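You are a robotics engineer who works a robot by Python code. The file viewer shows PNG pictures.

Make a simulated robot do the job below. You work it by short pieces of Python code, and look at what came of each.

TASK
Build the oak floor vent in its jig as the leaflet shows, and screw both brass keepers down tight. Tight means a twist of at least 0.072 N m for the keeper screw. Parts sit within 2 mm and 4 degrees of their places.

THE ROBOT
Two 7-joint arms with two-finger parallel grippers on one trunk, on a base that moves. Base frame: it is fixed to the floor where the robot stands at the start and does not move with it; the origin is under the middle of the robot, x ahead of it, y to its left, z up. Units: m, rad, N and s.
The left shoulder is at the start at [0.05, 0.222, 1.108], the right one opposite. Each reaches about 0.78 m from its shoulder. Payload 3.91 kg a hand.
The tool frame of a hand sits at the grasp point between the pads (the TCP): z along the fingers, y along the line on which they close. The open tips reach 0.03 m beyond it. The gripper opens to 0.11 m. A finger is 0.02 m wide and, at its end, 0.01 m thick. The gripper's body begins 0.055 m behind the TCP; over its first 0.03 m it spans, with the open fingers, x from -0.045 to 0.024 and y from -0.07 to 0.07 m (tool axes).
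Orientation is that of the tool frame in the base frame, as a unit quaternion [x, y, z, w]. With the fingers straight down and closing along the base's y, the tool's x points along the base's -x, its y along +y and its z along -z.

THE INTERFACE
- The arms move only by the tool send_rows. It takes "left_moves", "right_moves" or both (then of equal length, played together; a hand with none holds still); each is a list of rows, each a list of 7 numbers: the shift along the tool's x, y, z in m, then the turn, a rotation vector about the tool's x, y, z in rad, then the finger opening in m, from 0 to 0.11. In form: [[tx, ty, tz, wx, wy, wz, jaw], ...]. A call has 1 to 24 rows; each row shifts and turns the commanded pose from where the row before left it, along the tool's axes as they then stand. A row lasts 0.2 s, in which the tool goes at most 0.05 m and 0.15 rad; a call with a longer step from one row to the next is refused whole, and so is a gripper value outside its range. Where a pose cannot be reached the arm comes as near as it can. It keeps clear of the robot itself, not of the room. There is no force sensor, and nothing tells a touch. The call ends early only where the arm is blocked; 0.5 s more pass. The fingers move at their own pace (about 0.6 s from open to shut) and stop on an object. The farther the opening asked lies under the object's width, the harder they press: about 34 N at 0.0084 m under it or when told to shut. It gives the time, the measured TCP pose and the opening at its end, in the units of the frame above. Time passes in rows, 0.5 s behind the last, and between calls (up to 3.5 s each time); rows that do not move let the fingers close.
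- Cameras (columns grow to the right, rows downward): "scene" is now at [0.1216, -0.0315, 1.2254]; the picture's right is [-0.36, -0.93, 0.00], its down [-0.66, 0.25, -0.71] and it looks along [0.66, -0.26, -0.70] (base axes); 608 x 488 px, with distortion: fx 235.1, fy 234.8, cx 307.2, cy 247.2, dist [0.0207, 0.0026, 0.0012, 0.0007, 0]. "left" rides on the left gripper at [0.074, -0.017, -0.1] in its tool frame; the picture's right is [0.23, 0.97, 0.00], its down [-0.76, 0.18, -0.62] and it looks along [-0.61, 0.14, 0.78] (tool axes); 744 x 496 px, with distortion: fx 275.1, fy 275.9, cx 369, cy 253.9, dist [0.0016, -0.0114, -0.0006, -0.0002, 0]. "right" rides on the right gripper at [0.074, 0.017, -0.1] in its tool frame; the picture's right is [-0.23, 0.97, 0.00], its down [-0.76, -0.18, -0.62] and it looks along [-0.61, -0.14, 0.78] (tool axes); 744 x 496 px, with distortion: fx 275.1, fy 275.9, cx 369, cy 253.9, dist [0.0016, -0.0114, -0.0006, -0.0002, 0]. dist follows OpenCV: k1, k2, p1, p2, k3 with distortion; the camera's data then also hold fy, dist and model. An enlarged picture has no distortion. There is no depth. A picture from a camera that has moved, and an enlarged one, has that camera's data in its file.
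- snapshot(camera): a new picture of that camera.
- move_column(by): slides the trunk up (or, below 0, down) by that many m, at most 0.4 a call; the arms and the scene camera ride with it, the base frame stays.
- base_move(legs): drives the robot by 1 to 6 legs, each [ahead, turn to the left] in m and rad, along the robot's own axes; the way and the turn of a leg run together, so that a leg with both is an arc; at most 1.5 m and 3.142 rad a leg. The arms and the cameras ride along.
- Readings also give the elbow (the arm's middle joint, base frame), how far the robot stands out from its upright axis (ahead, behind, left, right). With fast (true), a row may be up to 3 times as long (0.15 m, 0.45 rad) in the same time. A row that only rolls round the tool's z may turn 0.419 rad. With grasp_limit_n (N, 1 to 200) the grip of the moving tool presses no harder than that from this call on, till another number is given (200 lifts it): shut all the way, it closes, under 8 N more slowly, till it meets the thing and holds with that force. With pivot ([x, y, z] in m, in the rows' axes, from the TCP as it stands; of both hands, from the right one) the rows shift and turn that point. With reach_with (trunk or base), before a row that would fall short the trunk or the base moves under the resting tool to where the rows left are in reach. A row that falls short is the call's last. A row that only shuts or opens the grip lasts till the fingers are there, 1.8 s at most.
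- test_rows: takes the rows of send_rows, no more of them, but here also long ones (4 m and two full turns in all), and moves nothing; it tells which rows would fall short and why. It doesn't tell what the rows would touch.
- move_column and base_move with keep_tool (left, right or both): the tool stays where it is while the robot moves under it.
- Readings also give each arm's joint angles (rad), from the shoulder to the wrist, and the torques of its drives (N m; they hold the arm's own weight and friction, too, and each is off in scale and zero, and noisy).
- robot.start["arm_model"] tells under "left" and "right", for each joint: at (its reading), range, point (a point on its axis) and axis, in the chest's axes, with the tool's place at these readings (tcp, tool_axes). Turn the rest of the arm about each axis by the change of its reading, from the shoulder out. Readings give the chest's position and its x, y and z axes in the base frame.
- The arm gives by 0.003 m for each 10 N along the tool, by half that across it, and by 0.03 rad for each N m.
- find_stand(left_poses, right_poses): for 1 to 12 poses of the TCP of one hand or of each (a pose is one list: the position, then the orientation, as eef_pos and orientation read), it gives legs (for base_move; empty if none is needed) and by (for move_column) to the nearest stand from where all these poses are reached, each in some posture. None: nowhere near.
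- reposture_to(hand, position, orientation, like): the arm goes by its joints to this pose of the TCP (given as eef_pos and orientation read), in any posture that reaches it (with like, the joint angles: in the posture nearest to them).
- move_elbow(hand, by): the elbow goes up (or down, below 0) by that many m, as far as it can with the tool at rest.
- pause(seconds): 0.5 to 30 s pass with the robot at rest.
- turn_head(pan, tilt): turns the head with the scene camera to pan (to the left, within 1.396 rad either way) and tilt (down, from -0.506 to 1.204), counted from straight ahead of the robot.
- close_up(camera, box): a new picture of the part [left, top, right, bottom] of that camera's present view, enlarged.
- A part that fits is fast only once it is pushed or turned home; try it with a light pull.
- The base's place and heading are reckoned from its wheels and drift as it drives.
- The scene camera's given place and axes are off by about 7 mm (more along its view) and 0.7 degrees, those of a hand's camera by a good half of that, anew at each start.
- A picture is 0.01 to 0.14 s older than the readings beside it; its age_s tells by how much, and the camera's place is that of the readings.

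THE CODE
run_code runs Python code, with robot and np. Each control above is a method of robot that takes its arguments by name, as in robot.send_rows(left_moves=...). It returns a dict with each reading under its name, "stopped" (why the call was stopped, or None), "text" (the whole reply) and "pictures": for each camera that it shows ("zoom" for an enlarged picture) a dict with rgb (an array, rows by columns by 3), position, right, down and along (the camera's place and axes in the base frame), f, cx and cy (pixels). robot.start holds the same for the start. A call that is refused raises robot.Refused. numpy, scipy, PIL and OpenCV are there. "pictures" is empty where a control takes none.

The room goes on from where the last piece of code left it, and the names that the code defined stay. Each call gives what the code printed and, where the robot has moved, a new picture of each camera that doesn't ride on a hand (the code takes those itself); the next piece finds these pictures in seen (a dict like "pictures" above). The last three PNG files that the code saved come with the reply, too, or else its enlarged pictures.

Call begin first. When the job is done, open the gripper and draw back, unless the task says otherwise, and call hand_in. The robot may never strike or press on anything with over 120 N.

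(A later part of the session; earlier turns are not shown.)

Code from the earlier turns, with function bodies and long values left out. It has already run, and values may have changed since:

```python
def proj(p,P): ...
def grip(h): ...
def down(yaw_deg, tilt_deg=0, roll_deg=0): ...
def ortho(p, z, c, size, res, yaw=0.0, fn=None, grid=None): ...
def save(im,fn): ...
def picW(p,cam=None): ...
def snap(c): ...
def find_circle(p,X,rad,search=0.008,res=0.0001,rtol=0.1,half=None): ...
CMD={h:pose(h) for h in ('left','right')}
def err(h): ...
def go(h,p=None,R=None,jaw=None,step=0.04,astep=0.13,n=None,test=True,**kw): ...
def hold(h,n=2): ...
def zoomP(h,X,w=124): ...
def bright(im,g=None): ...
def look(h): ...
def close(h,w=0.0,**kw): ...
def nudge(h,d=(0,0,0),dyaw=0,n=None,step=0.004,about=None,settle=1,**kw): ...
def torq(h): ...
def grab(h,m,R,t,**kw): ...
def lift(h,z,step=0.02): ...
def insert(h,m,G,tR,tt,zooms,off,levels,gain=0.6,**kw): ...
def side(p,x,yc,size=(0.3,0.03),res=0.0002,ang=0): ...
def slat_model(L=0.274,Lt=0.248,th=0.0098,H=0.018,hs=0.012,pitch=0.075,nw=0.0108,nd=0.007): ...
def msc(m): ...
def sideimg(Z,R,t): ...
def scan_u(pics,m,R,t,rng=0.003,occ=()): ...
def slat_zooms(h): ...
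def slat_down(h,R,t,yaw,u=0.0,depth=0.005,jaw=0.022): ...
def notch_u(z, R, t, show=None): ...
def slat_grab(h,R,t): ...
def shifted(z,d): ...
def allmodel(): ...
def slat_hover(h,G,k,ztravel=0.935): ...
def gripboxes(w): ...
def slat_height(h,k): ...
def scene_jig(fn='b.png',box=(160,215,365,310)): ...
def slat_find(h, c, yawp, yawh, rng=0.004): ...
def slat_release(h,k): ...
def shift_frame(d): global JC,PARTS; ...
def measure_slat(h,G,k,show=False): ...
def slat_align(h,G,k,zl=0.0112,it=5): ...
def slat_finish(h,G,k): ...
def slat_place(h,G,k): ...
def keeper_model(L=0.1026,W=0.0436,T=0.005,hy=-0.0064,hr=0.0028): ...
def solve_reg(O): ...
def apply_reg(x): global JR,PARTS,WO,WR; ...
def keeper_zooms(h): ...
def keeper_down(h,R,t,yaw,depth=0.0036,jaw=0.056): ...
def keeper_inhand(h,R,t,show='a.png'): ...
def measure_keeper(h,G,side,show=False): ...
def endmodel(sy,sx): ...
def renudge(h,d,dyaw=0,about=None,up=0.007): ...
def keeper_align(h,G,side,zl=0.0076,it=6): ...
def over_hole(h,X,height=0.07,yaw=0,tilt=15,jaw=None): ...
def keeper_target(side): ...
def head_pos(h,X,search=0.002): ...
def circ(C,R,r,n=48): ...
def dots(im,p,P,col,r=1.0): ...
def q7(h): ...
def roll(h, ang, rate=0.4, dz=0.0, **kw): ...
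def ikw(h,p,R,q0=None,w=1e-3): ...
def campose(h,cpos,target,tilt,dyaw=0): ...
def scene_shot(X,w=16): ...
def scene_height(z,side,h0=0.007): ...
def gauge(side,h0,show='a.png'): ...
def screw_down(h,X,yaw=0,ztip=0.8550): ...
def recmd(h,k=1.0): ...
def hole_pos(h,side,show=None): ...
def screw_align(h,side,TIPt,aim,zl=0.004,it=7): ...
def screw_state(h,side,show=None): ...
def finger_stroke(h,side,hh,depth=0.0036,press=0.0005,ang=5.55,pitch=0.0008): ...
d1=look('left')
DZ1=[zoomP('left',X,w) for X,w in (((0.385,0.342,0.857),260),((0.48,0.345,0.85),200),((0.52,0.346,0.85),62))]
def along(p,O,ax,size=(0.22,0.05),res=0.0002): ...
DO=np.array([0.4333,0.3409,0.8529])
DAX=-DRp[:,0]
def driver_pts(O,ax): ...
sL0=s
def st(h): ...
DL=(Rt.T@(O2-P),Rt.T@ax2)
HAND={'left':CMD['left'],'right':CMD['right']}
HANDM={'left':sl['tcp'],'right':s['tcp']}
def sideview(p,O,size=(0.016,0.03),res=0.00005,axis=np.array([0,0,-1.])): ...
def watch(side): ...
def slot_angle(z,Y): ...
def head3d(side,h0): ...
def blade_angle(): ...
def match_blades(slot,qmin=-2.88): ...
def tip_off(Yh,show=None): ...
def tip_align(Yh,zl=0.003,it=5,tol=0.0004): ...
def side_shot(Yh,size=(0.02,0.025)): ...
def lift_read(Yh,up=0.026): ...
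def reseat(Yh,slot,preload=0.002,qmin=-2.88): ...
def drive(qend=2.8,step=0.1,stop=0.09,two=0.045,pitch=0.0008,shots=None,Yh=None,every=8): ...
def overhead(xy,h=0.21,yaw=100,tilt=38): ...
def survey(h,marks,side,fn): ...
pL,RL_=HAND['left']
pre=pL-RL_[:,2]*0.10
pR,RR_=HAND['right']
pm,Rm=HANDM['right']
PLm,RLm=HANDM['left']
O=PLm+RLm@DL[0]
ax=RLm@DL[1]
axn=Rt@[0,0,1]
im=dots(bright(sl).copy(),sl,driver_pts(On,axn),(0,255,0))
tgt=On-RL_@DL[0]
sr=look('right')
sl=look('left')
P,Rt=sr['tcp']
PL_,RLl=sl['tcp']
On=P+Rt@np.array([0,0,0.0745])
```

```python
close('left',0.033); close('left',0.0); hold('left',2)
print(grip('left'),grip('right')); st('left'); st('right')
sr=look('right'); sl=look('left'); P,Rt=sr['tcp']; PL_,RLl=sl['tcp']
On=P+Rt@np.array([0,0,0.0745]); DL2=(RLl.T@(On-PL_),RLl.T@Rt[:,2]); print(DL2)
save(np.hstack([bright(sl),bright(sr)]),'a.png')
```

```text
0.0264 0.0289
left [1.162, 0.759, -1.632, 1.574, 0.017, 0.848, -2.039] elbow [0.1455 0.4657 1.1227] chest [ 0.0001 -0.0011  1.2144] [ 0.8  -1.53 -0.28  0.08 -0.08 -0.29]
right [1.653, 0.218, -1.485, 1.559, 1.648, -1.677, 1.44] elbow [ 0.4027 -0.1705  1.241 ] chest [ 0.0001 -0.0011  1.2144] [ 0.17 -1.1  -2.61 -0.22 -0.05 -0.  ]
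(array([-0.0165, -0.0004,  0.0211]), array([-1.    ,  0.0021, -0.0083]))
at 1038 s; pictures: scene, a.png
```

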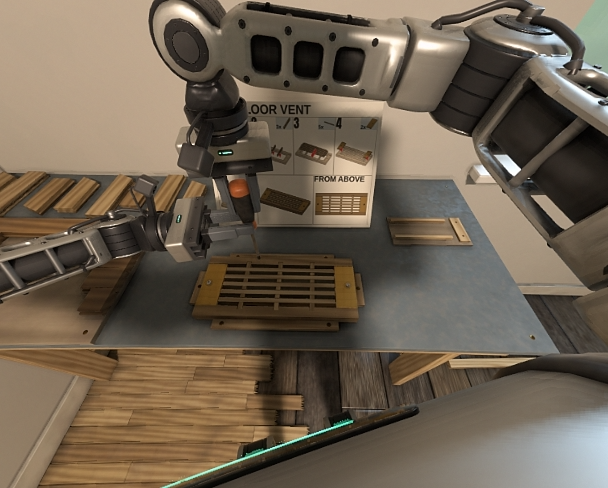

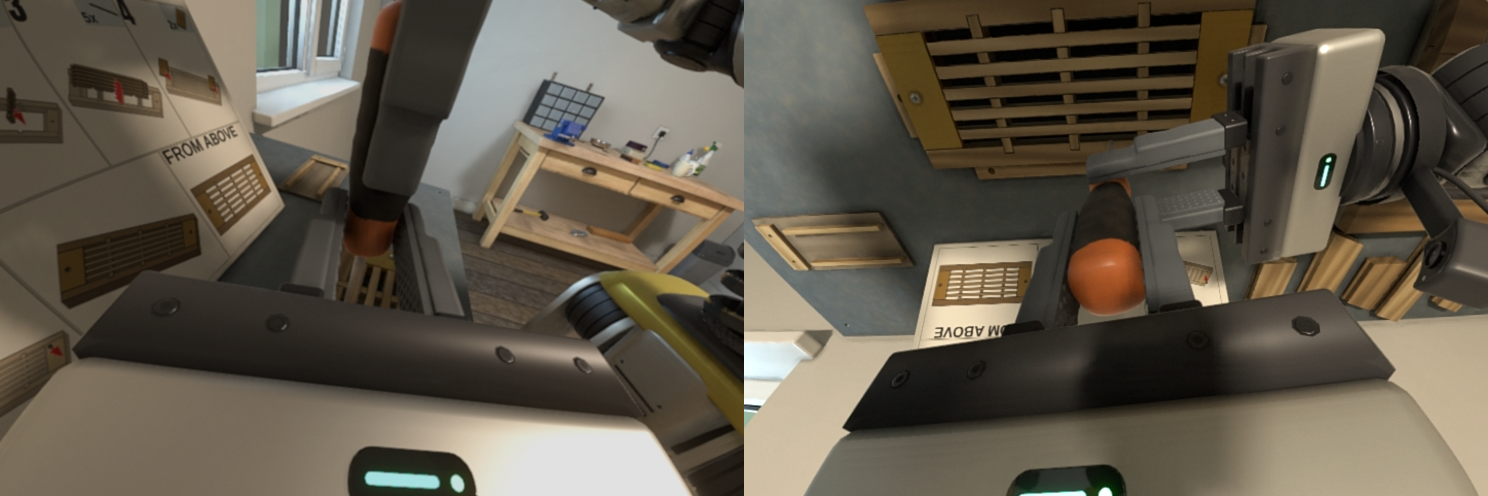

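```python
close('right',0.04); close('right',0.06); print(grip('left'),grip('right'))
p,R=CMD['right']
print(go('right',p+R[:,0]*0.06+[0,0,0.004],step=0.01))
sl=look('left'); PL_,RLl=sl['tcp']
save(dots(bright(sl).copy(),sl,driver_pts(PL_+RLl@DL2[0],RLl@DL2[1]),(0,255,0)),'a.png'); print(grip('left'))
```

```text
0.0264 0.0597
[ 2.04 -0.54 -2.71 -0.2  -0.16  0.11]
0.0264
at 1042 s; pictures: scene, a.png
```

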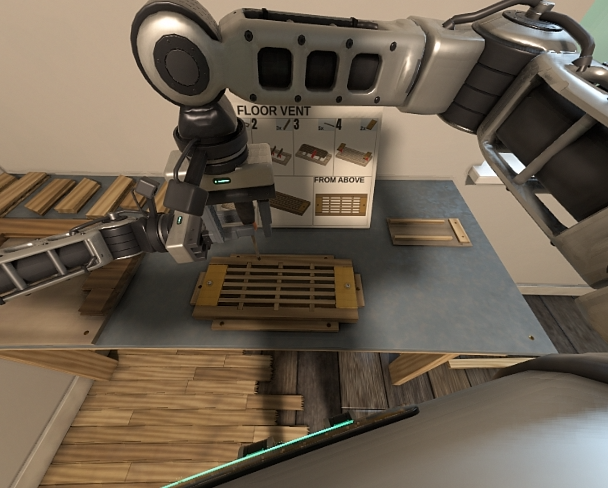

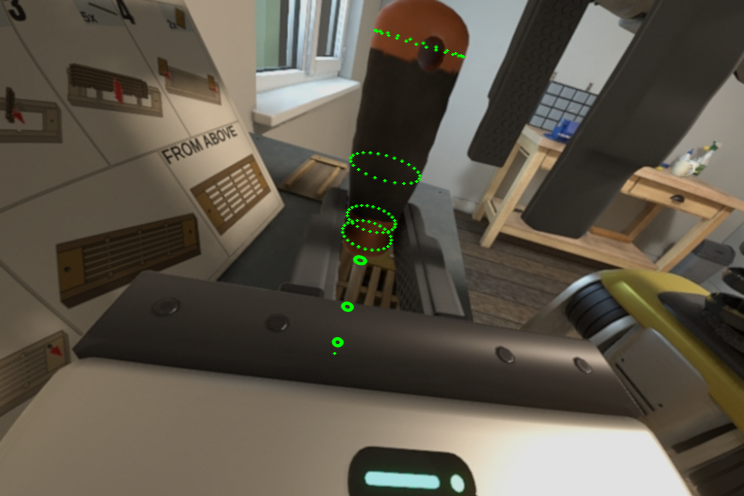

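```python
p,R=CMD['right']
print(go('right',(0.34,0.0,1.11),step=0.02))
print(go('right',(0.33,-0.27,1.13),down(30),step=0.035)); st('right')
recmd('left')
print(go('left',(0.41,0.16,1.05),step=0.015))
print(go('left',(0.41,0.22,1.05),down(100,45),step=0.02,astep=0.09)); st('left')
print(go('left',(0.41,0.30,1.05),down(100,0),step=0.02,astep=0.09)); st('left'); print(grip('left'))
```

```text
[ 1.11  2.18 -1.6  -0.22 -0.05  0.11]
[-1.32 -0.56 -0.5   0.3  -0.12 -0.26]
right [1.632, 1.679, -1.152, 2.377, 1.925, -1.895, 0.504] elbow [ 0.1724 -0.4944  1.2196] chest [0.0012 0.     1.2126] [-1.32 -0.56 -0.5   0.3  -0.12 -0.26]
[-0.51 -1.09 -1.6   0.02 -0.09 -0.14]
[-0.29  0.46 -1.6  -0.18  0.15  0.25]
left [1.908, 0.792, -2.136, 1.696, -0.557, 0.834, -1.295] elbow [0.1431 0.4799 1.2753] chest [0.0007 0.0011 1.2119] [-0.29  0.46 -1.6  -0.18  0.15  0.25]
[-1.29  0.04 -0.2  -0.08  0.32  0.26]
left [2.063, 0.607, -2.178, 1.648, -1.171, 1.257, -0.806] elbow [0.1689 0.4397 1.3221] chest [ 0.0019 -0.0002  1.2126] [-1.29  0.04 -0.2  -0.08  0.32  0.26]
0.0264
at 1051 s; pictures: scene
```

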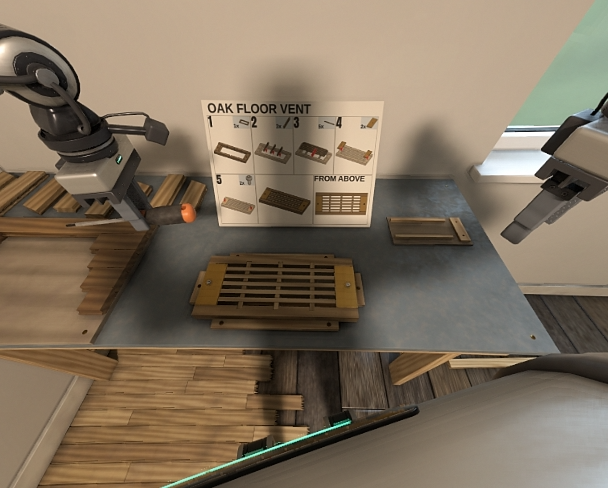

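```python
DRp=down(0.8,3.9)
print(go('left',(0.41,0.33,1.05),DRp,step=0.02,astep=0.1)); st('left')
tgt=DO-DRp@DL2[0]; print(tgt, DRp@DL2[1], DAX)
print(go('left',tgt+[0,0,0.04],DRp,step=0.02)); st('left')
sl=look('left'); PL_,RLl=sl['tcp']
im=dots(bright(sl).copy(),sl,driver_pts(PL_+RLl@DL2[0],RLl@DL2[1]),(0,255,0)); im=dots(im,sl,driver_pts(DO,DAX),(255,0,0)); save(im,'a.png'); print(grip('left'))
```

```text
[-0.97  0.47 -1.4   0.01  0.15  0.32]
left [1.918, 0.682, -2.002, 1.557, -1.258, 1.436, -2.606] elbow [0.1657 0.4552 1.2886] chest [ 0.0009 -0.0001  1.2141] [-0.97  0.47 -1.4   0.01  0.15  0.32]
[0.4182 0.3411 0.8751] [ 0.9981  0.016  -0.0598] [ 0.9976  0.0139 -0.068 ]
[-0.02 -0.71 -2.68  0.02  0.15  0.44]
left [1.646, 0.62, -2.075, 1.428, -1.396, 1.187, -2.642] elbow [0.1917 0.4482 1.2242] chest [ 0.001  -0.0001  1.2146] [-0.02 -0.71 -2.68  0.02  0.15  0.44]
0.0264
at 1057 s; pictures: scene, a.png
```

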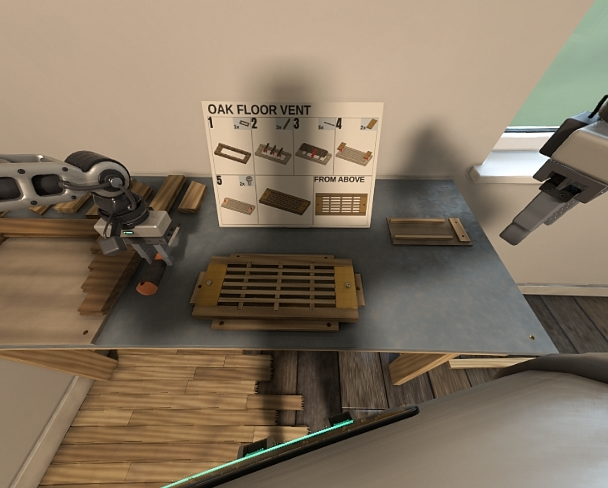

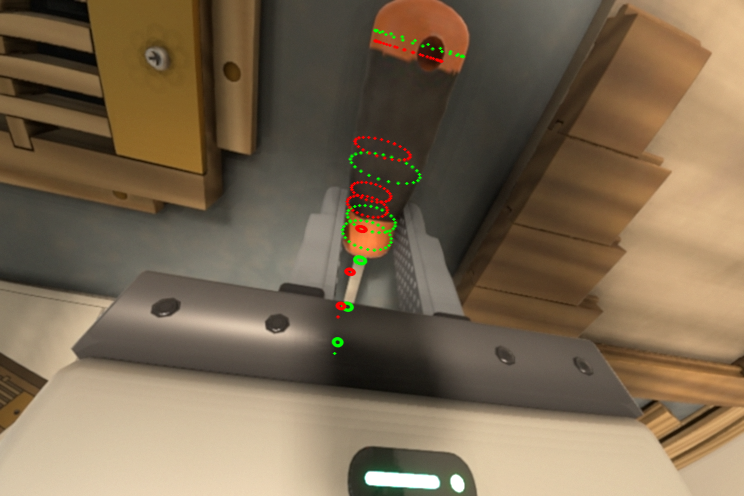

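```python
recmd('left')
print(go('left',tgt+[0,0,0.010],DRp,step=0.008)); hold('left',1)
sl=look('left'); print(np.round((sl['tcp'][0]-tgt)*1000,2), torq('left'))
for i in range(8):
    z=look('left')['tcp'][0][2]-tgt[2]
    if z<0.0003: break
    dz=min(0.003,max(z,0.001)); nudge('left',(0,0,-dz),step=0.0015); z2=look('left')['tcp'][0][2]-tgt[2]
    print(round(dz*1000,2),round(z2*1000,2),torq('left'),np.round(err('left'),2))
    if z-z2<0.3*dz and z2<0.003: print('no further descent'); break
sl=look('left'); PL_,RLl=sl['tcp']
im=dots(bright(sl).copy(),sl,driver_pts(DO,DAX),(255,0,0)); save(im,'a.png'); print(grip('left'))
```

```text
[-0.55  0.7   1.42 -0.    0.15 -0.15]
[-1.03  0.3  11.01] [ 9.18  0.05  4.93  0.12  0.14 -0.07  0.15]
3.0 8.37 [ 8.75  0.05  4.59 -0.43  0.08 -0.1   0.14] [-0.98  1.09  1.22  0.01  0.04 -0.15]
3.0 5.09 [ 8.57 -0.71  4.41 -0.21  0.08 -0.1   0.14] [-0.58  1.84  1.22  0.01  0.04 -0.15]
3.0 1.53 [ 9.09 -0.36  4.32  0.36  0.06 -0.07  0.1 ] [-0.91  1.53  0.52  0.11  0.17 -0.15]
1.53 -0.12 [ 8.69 -0.69  4.26 -0.11  0.14 -0.06  0.14] [-0.2   0.59  0.65  0.11  0.17 -0.15]
0.0264
at 1062 s; pictures: scene, a.png
```

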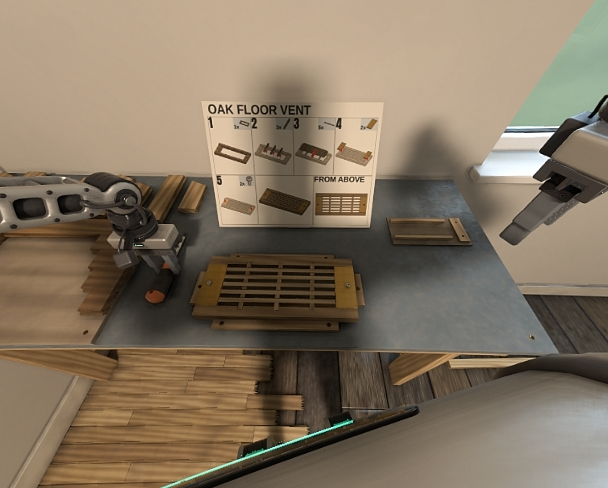

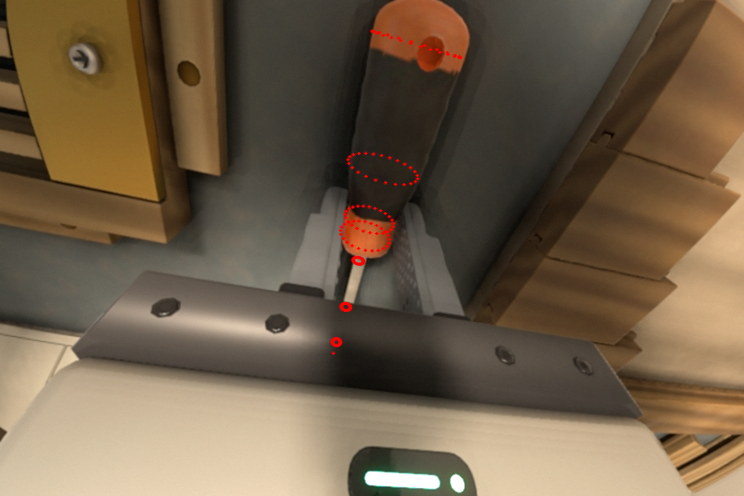

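```python
nudge('left',(0,0,-0.001),step=0.001); print(np.round((look('left')['tcp'][0]-tgt)*1000,2),torq('left'))
close('left',0.026); close('left',0.030); hold('left',3); close('left',0.036); hold('left',3)
s1=look('left')
close('left',0.048); hold('left',4)
sl=look('left')
im=np.hstack([dots(bright(s).copy(),s,driver_pts(DO,DAX),(255,0,0)) for s in (s1,sl)]); save(im,'a.png'); print(grip('left'))
```

```text
[-1.07  1.41 -0.78] [ 8.85 -0.15  4.36  0.3   0.12 -0.12  0.15]
0.0483
at 1069 s; pictures: scene, a.png
```

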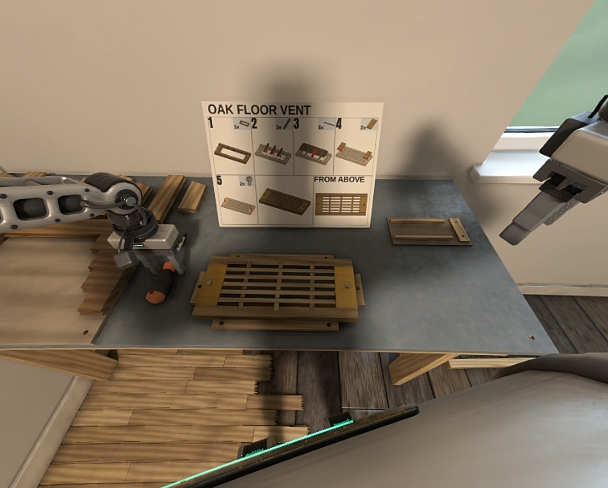

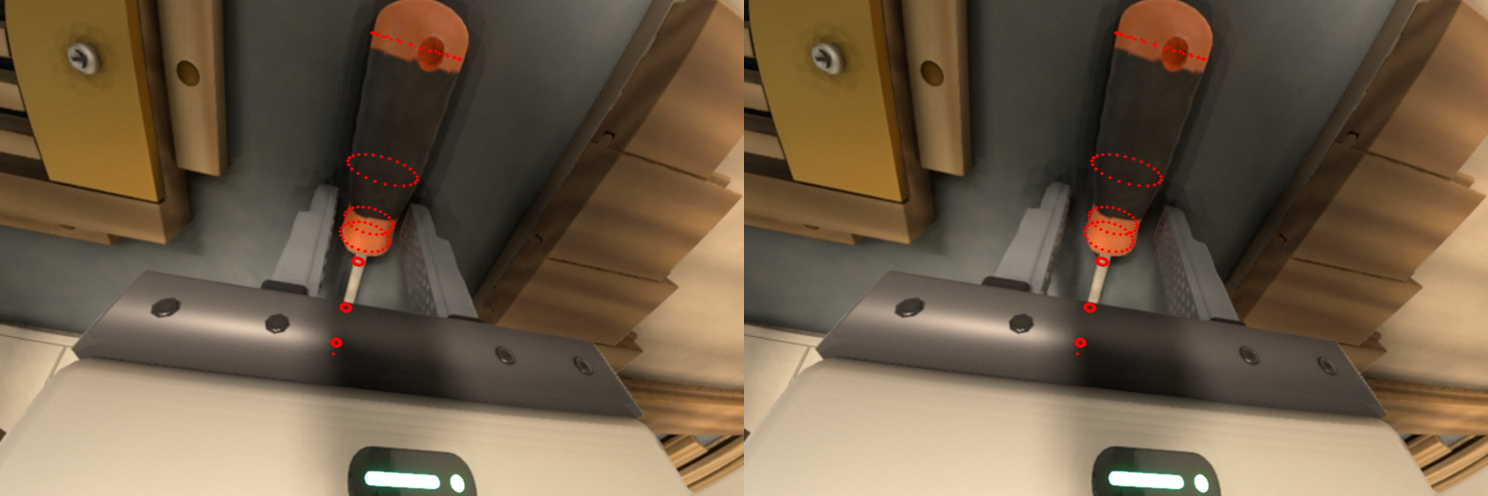

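```python
lift('left',0.92,step=0.01); lift('left',1.05,step=0.03)
print(go('left',(0.34,0.38,1.10),down(20),jaw=0.11,step=0.03)); close('right',0.11)
st('left'); st('right')
sl=look('left')
s=snap('scene')
z1=robot.close_up(camera='scene',box=[195,92,392,240])['pictures']['zoom']['rgb']
z2=robot.close_up(camera='scene',box=[120,225,390,345])['pictures']['zoom']['rgb']
save(z1,'a.png'); save(z2,'b.png')
save(robot.start['pictures']['scene']['rgb'],'c.png')
```

```text
[-0.64  2.58  1.8  -0.04 -0.25 -0.37]
left [2.14, 0.995, -2.037, 1.826, -1.274, 1.52, -2.316] elbow [0.075  0.5012 1.3021] chest [ 0.0003 -0.0005  1.2119] [-0.27  2.38  1.4  -0.07 -0.14 -0.49]
right [1.648, 1.676, -1.173, 2.381, 1.918, -1.899, 0.51] elbow [ 0.1711 -0.4948  1.2192] chest [ 0.0003 -0.0005  1.2119] [ 0.36 -0.25 -2.   -0.21 -0.09 -0.38]
at 1074 s; pictures: scene, a.png, b.png, c.png
```

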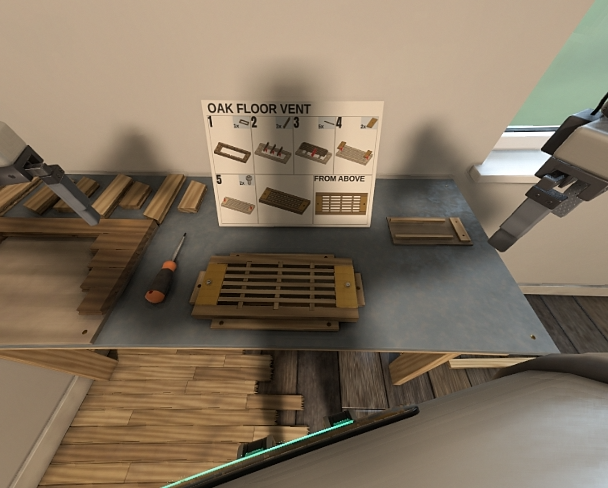

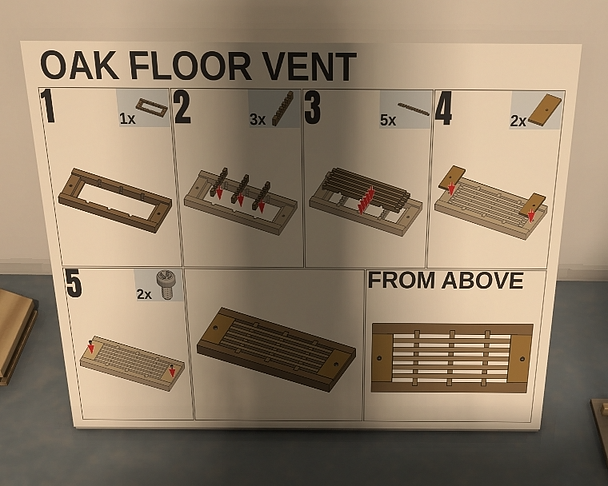

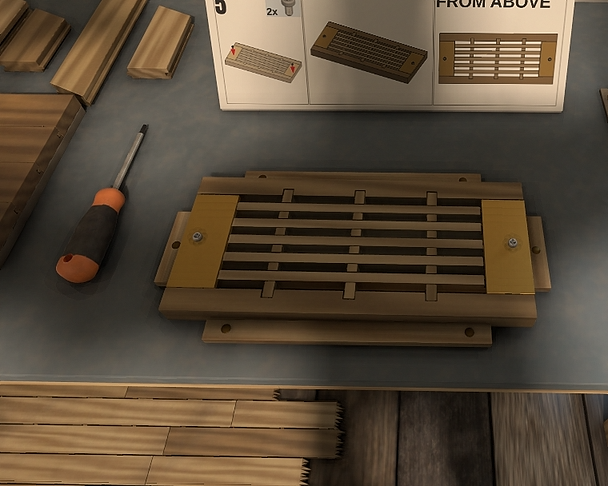

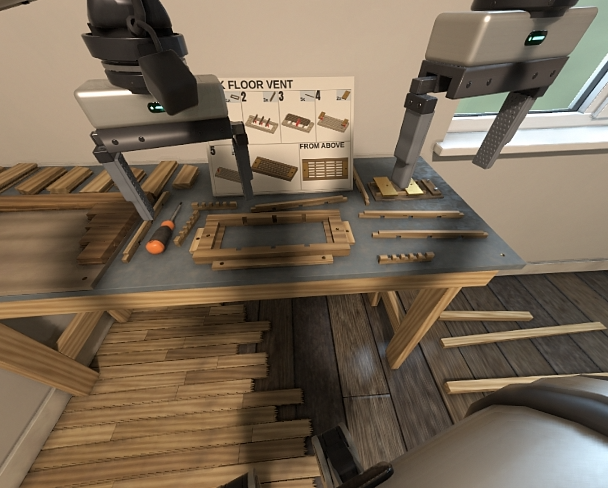

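```python
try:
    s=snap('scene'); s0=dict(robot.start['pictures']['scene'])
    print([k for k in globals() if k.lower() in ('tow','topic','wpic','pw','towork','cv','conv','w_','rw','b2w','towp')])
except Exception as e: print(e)
for h,X in (('left',np.array([0.3733,0.2308,0.8678])),('right',np.array([0.3712,-0.0772,0.8678]))):
    sh=look(h); print(h,np.round(proj(sh,X)[0]))
sh=look('left'); zl=zoomP('left',np.array([0.3733,0.2308,0.8678]),62)
save(bright(zl),'a.png')
```

```text
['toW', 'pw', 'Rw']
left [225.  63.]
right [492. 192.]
at 1074 s; pictures: a.png
```

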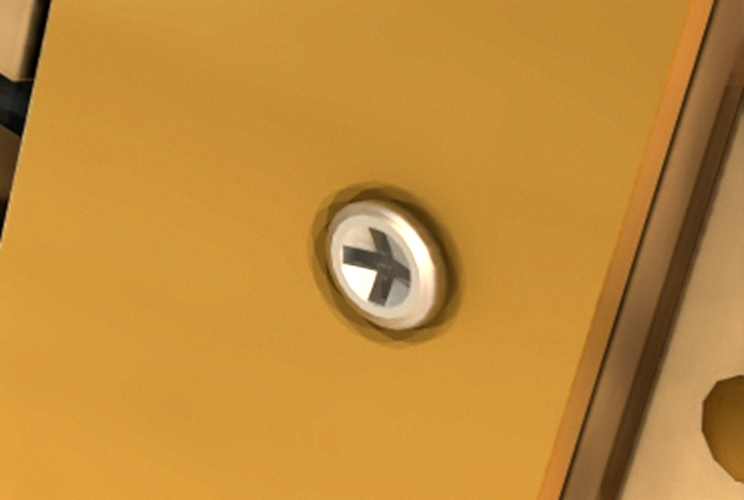

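```python
ims=[]
for h,X in (('left',np.array([0.3733,0.2308,0.8678])),('right',np.array([0.3712,-0.0772,0.8678]))):
    look(h); z=zoomP(h,X,62); Y,rr,sv,vis=find_circle(z,X,0.0036,search=0.002,res=0.00008,rtol=0.02); print(h,np.round(Y,4),np.round(slot_angle(z,Y),2)); ims.append(bright(z))
save(np.hstack(ims),'a.png')
s0=picW(robot.start['pictures']['scene'],'scene'); s1=snap('scene')
save(np.vstack([bright(ortho(p_,0.842,(0.45,0.08),(1.2,0.5),0.001)) for p_ in (s0,s1)]),'b.png')
```

```text
left [0.374  0.2312 0.8678] [13.63  0.23]
right [ 0.3699 -0.0787  0.8678] [61.91  0.02]
at 1074 s; pictures: a.png, b.png
```

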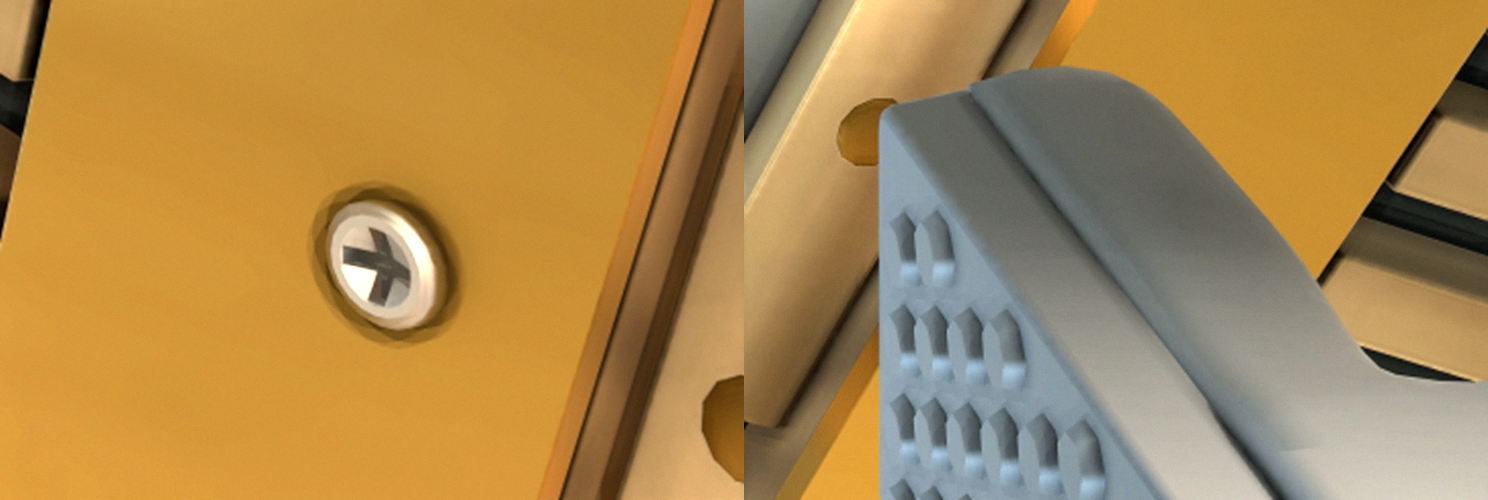

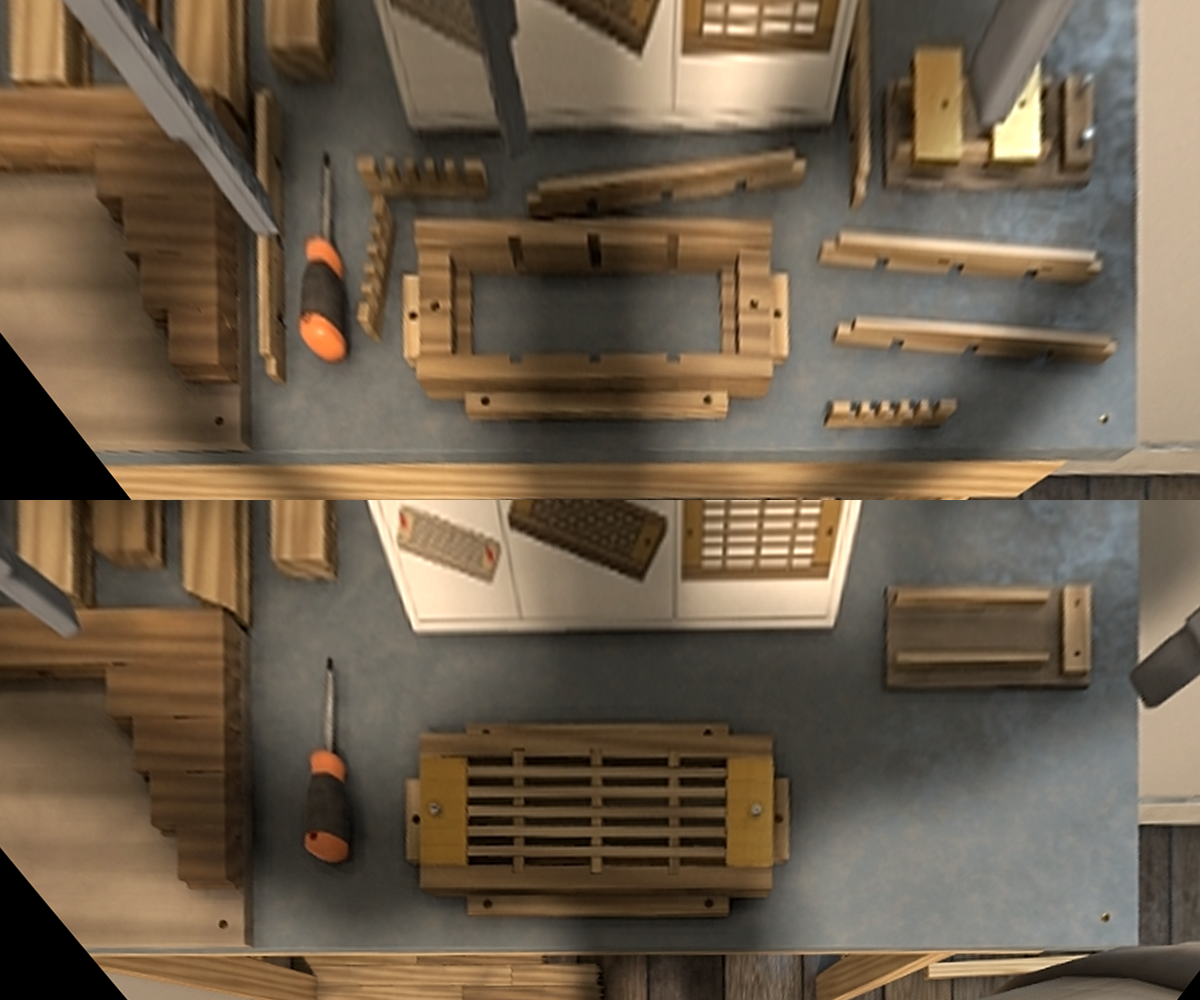

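```python
nudge('right',(-0.0,0.05,0.0),step=0.02)
X=np.array([0.3712,-0.0772,0.8678]); look('right'); z=zoomP('right',X,62); Y,rr,sv,vis=find_circle(z,X,0.0036,search=0.002,res=0.00008,rtol=0.02); print(np.round(Y,4),np.round(slot_angle(z,Y),2)); save(bright(z),'a.png')
# early pictures that show the driver's butt end
B=DO-DAX*0.09; found=[]
def walk(name,v,d=0):
    if isinstance(v,dict) and 'rgb' in v and 'position' in v: yield name,v
    elif d<2 and isinstance(v,dict):
        for k,x in list(v.items())[:60]: yield from walk(f'{name}[{k}]',x,d+1)
    elif d<2 and isinstance(v,(list,tuple)):
        for i,x in enumerate(v[:60]): yield from walk(f'{name}[{i}]',x,d+1)
seen_ids=set()
for n,v in list(globals().items()):
    for nm,p_ in walk(n,v):
        if id(p_['rgb']) in seen_ids: continue
        seen_ids.add(id(p_['rgb']))
        try:
            u,w_=proj(p_,B)[0]; H_,W_=p_['rgb'].shape[:2]; dep=(B-p_['position'])@p_['along']
            if dep>0 and 10<u<W_-10 and 10<w_<H_-10:
                c=p_['rgb'][int(w_)-2:int(w_)+3,int(u)-2:int(u)+3].reshape(-1,3).mean(0)
                if c[0]>1.8*c[2] and c[0]>1.35*c[1]: found.append((p_['f']/dep,nm,p_))
        except Exception as e: pass
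found.sort(key=lambda t:-t[0]); print([(round(a),b) for a,b,_ in found][:30])
```

```text
[ 0.3703 -0.0768  0.8678] [80.63  0.23]
[(4611, 'DZ1[0]'), (2843, 'sL0'), (1627, 'd1'), (912, 'LAST[left]'), (912, 'sl'), (912, 'sh'), (623, 'LAST[right]'), (564, 'S2'), (467, 's'), (467, 's1')]
at 1075 s; pictures: scene, a.png
```

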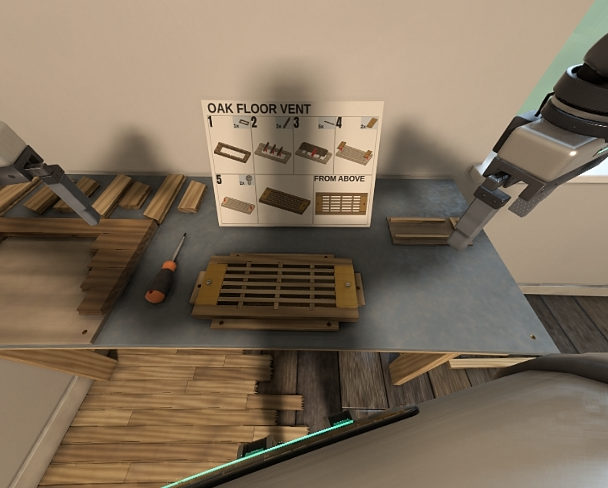

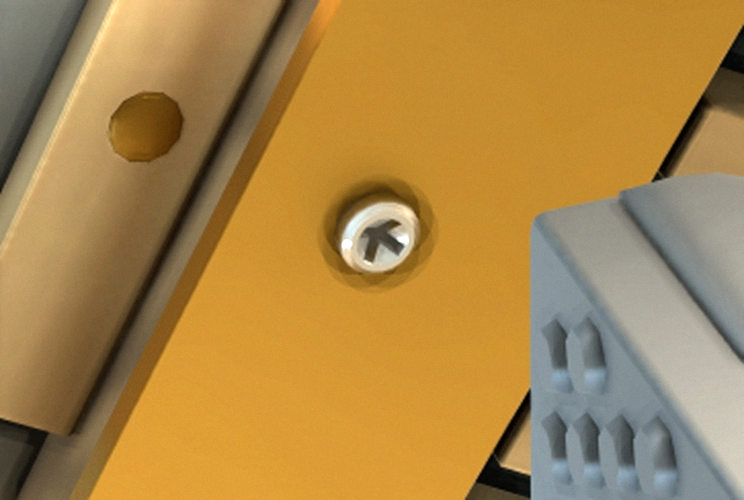

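```python
look('left'); zn=zoomP('left',B,124)
save(np.hstack([bright(ortho(p_,0.872,B[:2]+[0.02,0],(0.07,0.10),0.0002)) for p_ in (DZ1[0],sL0,d1,zn)]),'a.png')
save(bright(sL0),'b.png')
print([np.round(p_['position'],3) for p_ in (DZ1[0],sL0,d1,zn)])
```

```text
[array([0.402, 0.325, 1.073]), array([0.353, 0.321, 0.979]), array([0.402, 0.325, 1.073]), array([0.278, 0.341, 1.2  ])]
at 1075 s; pictures: a.png, b.png
```

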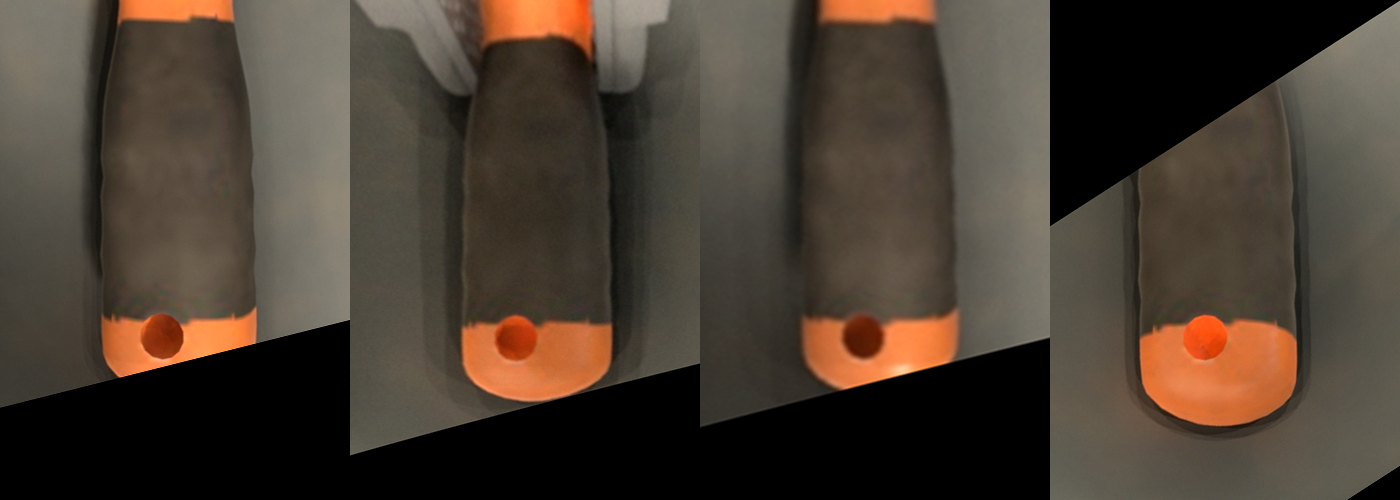

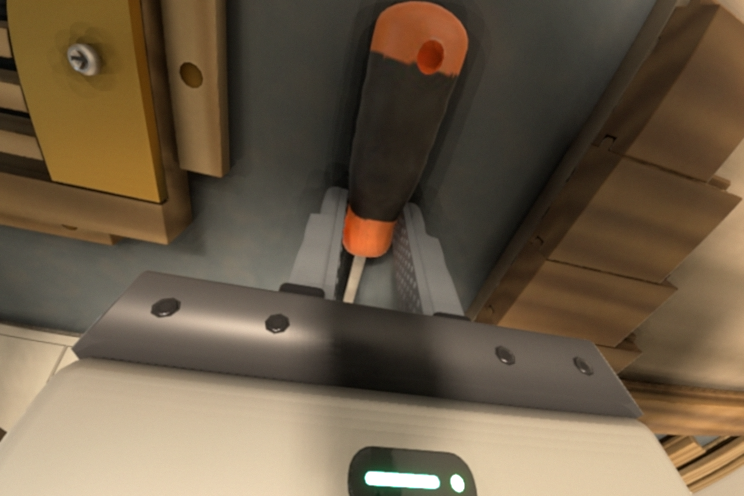

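Request:
hand_in()

```text
Handed in.
```

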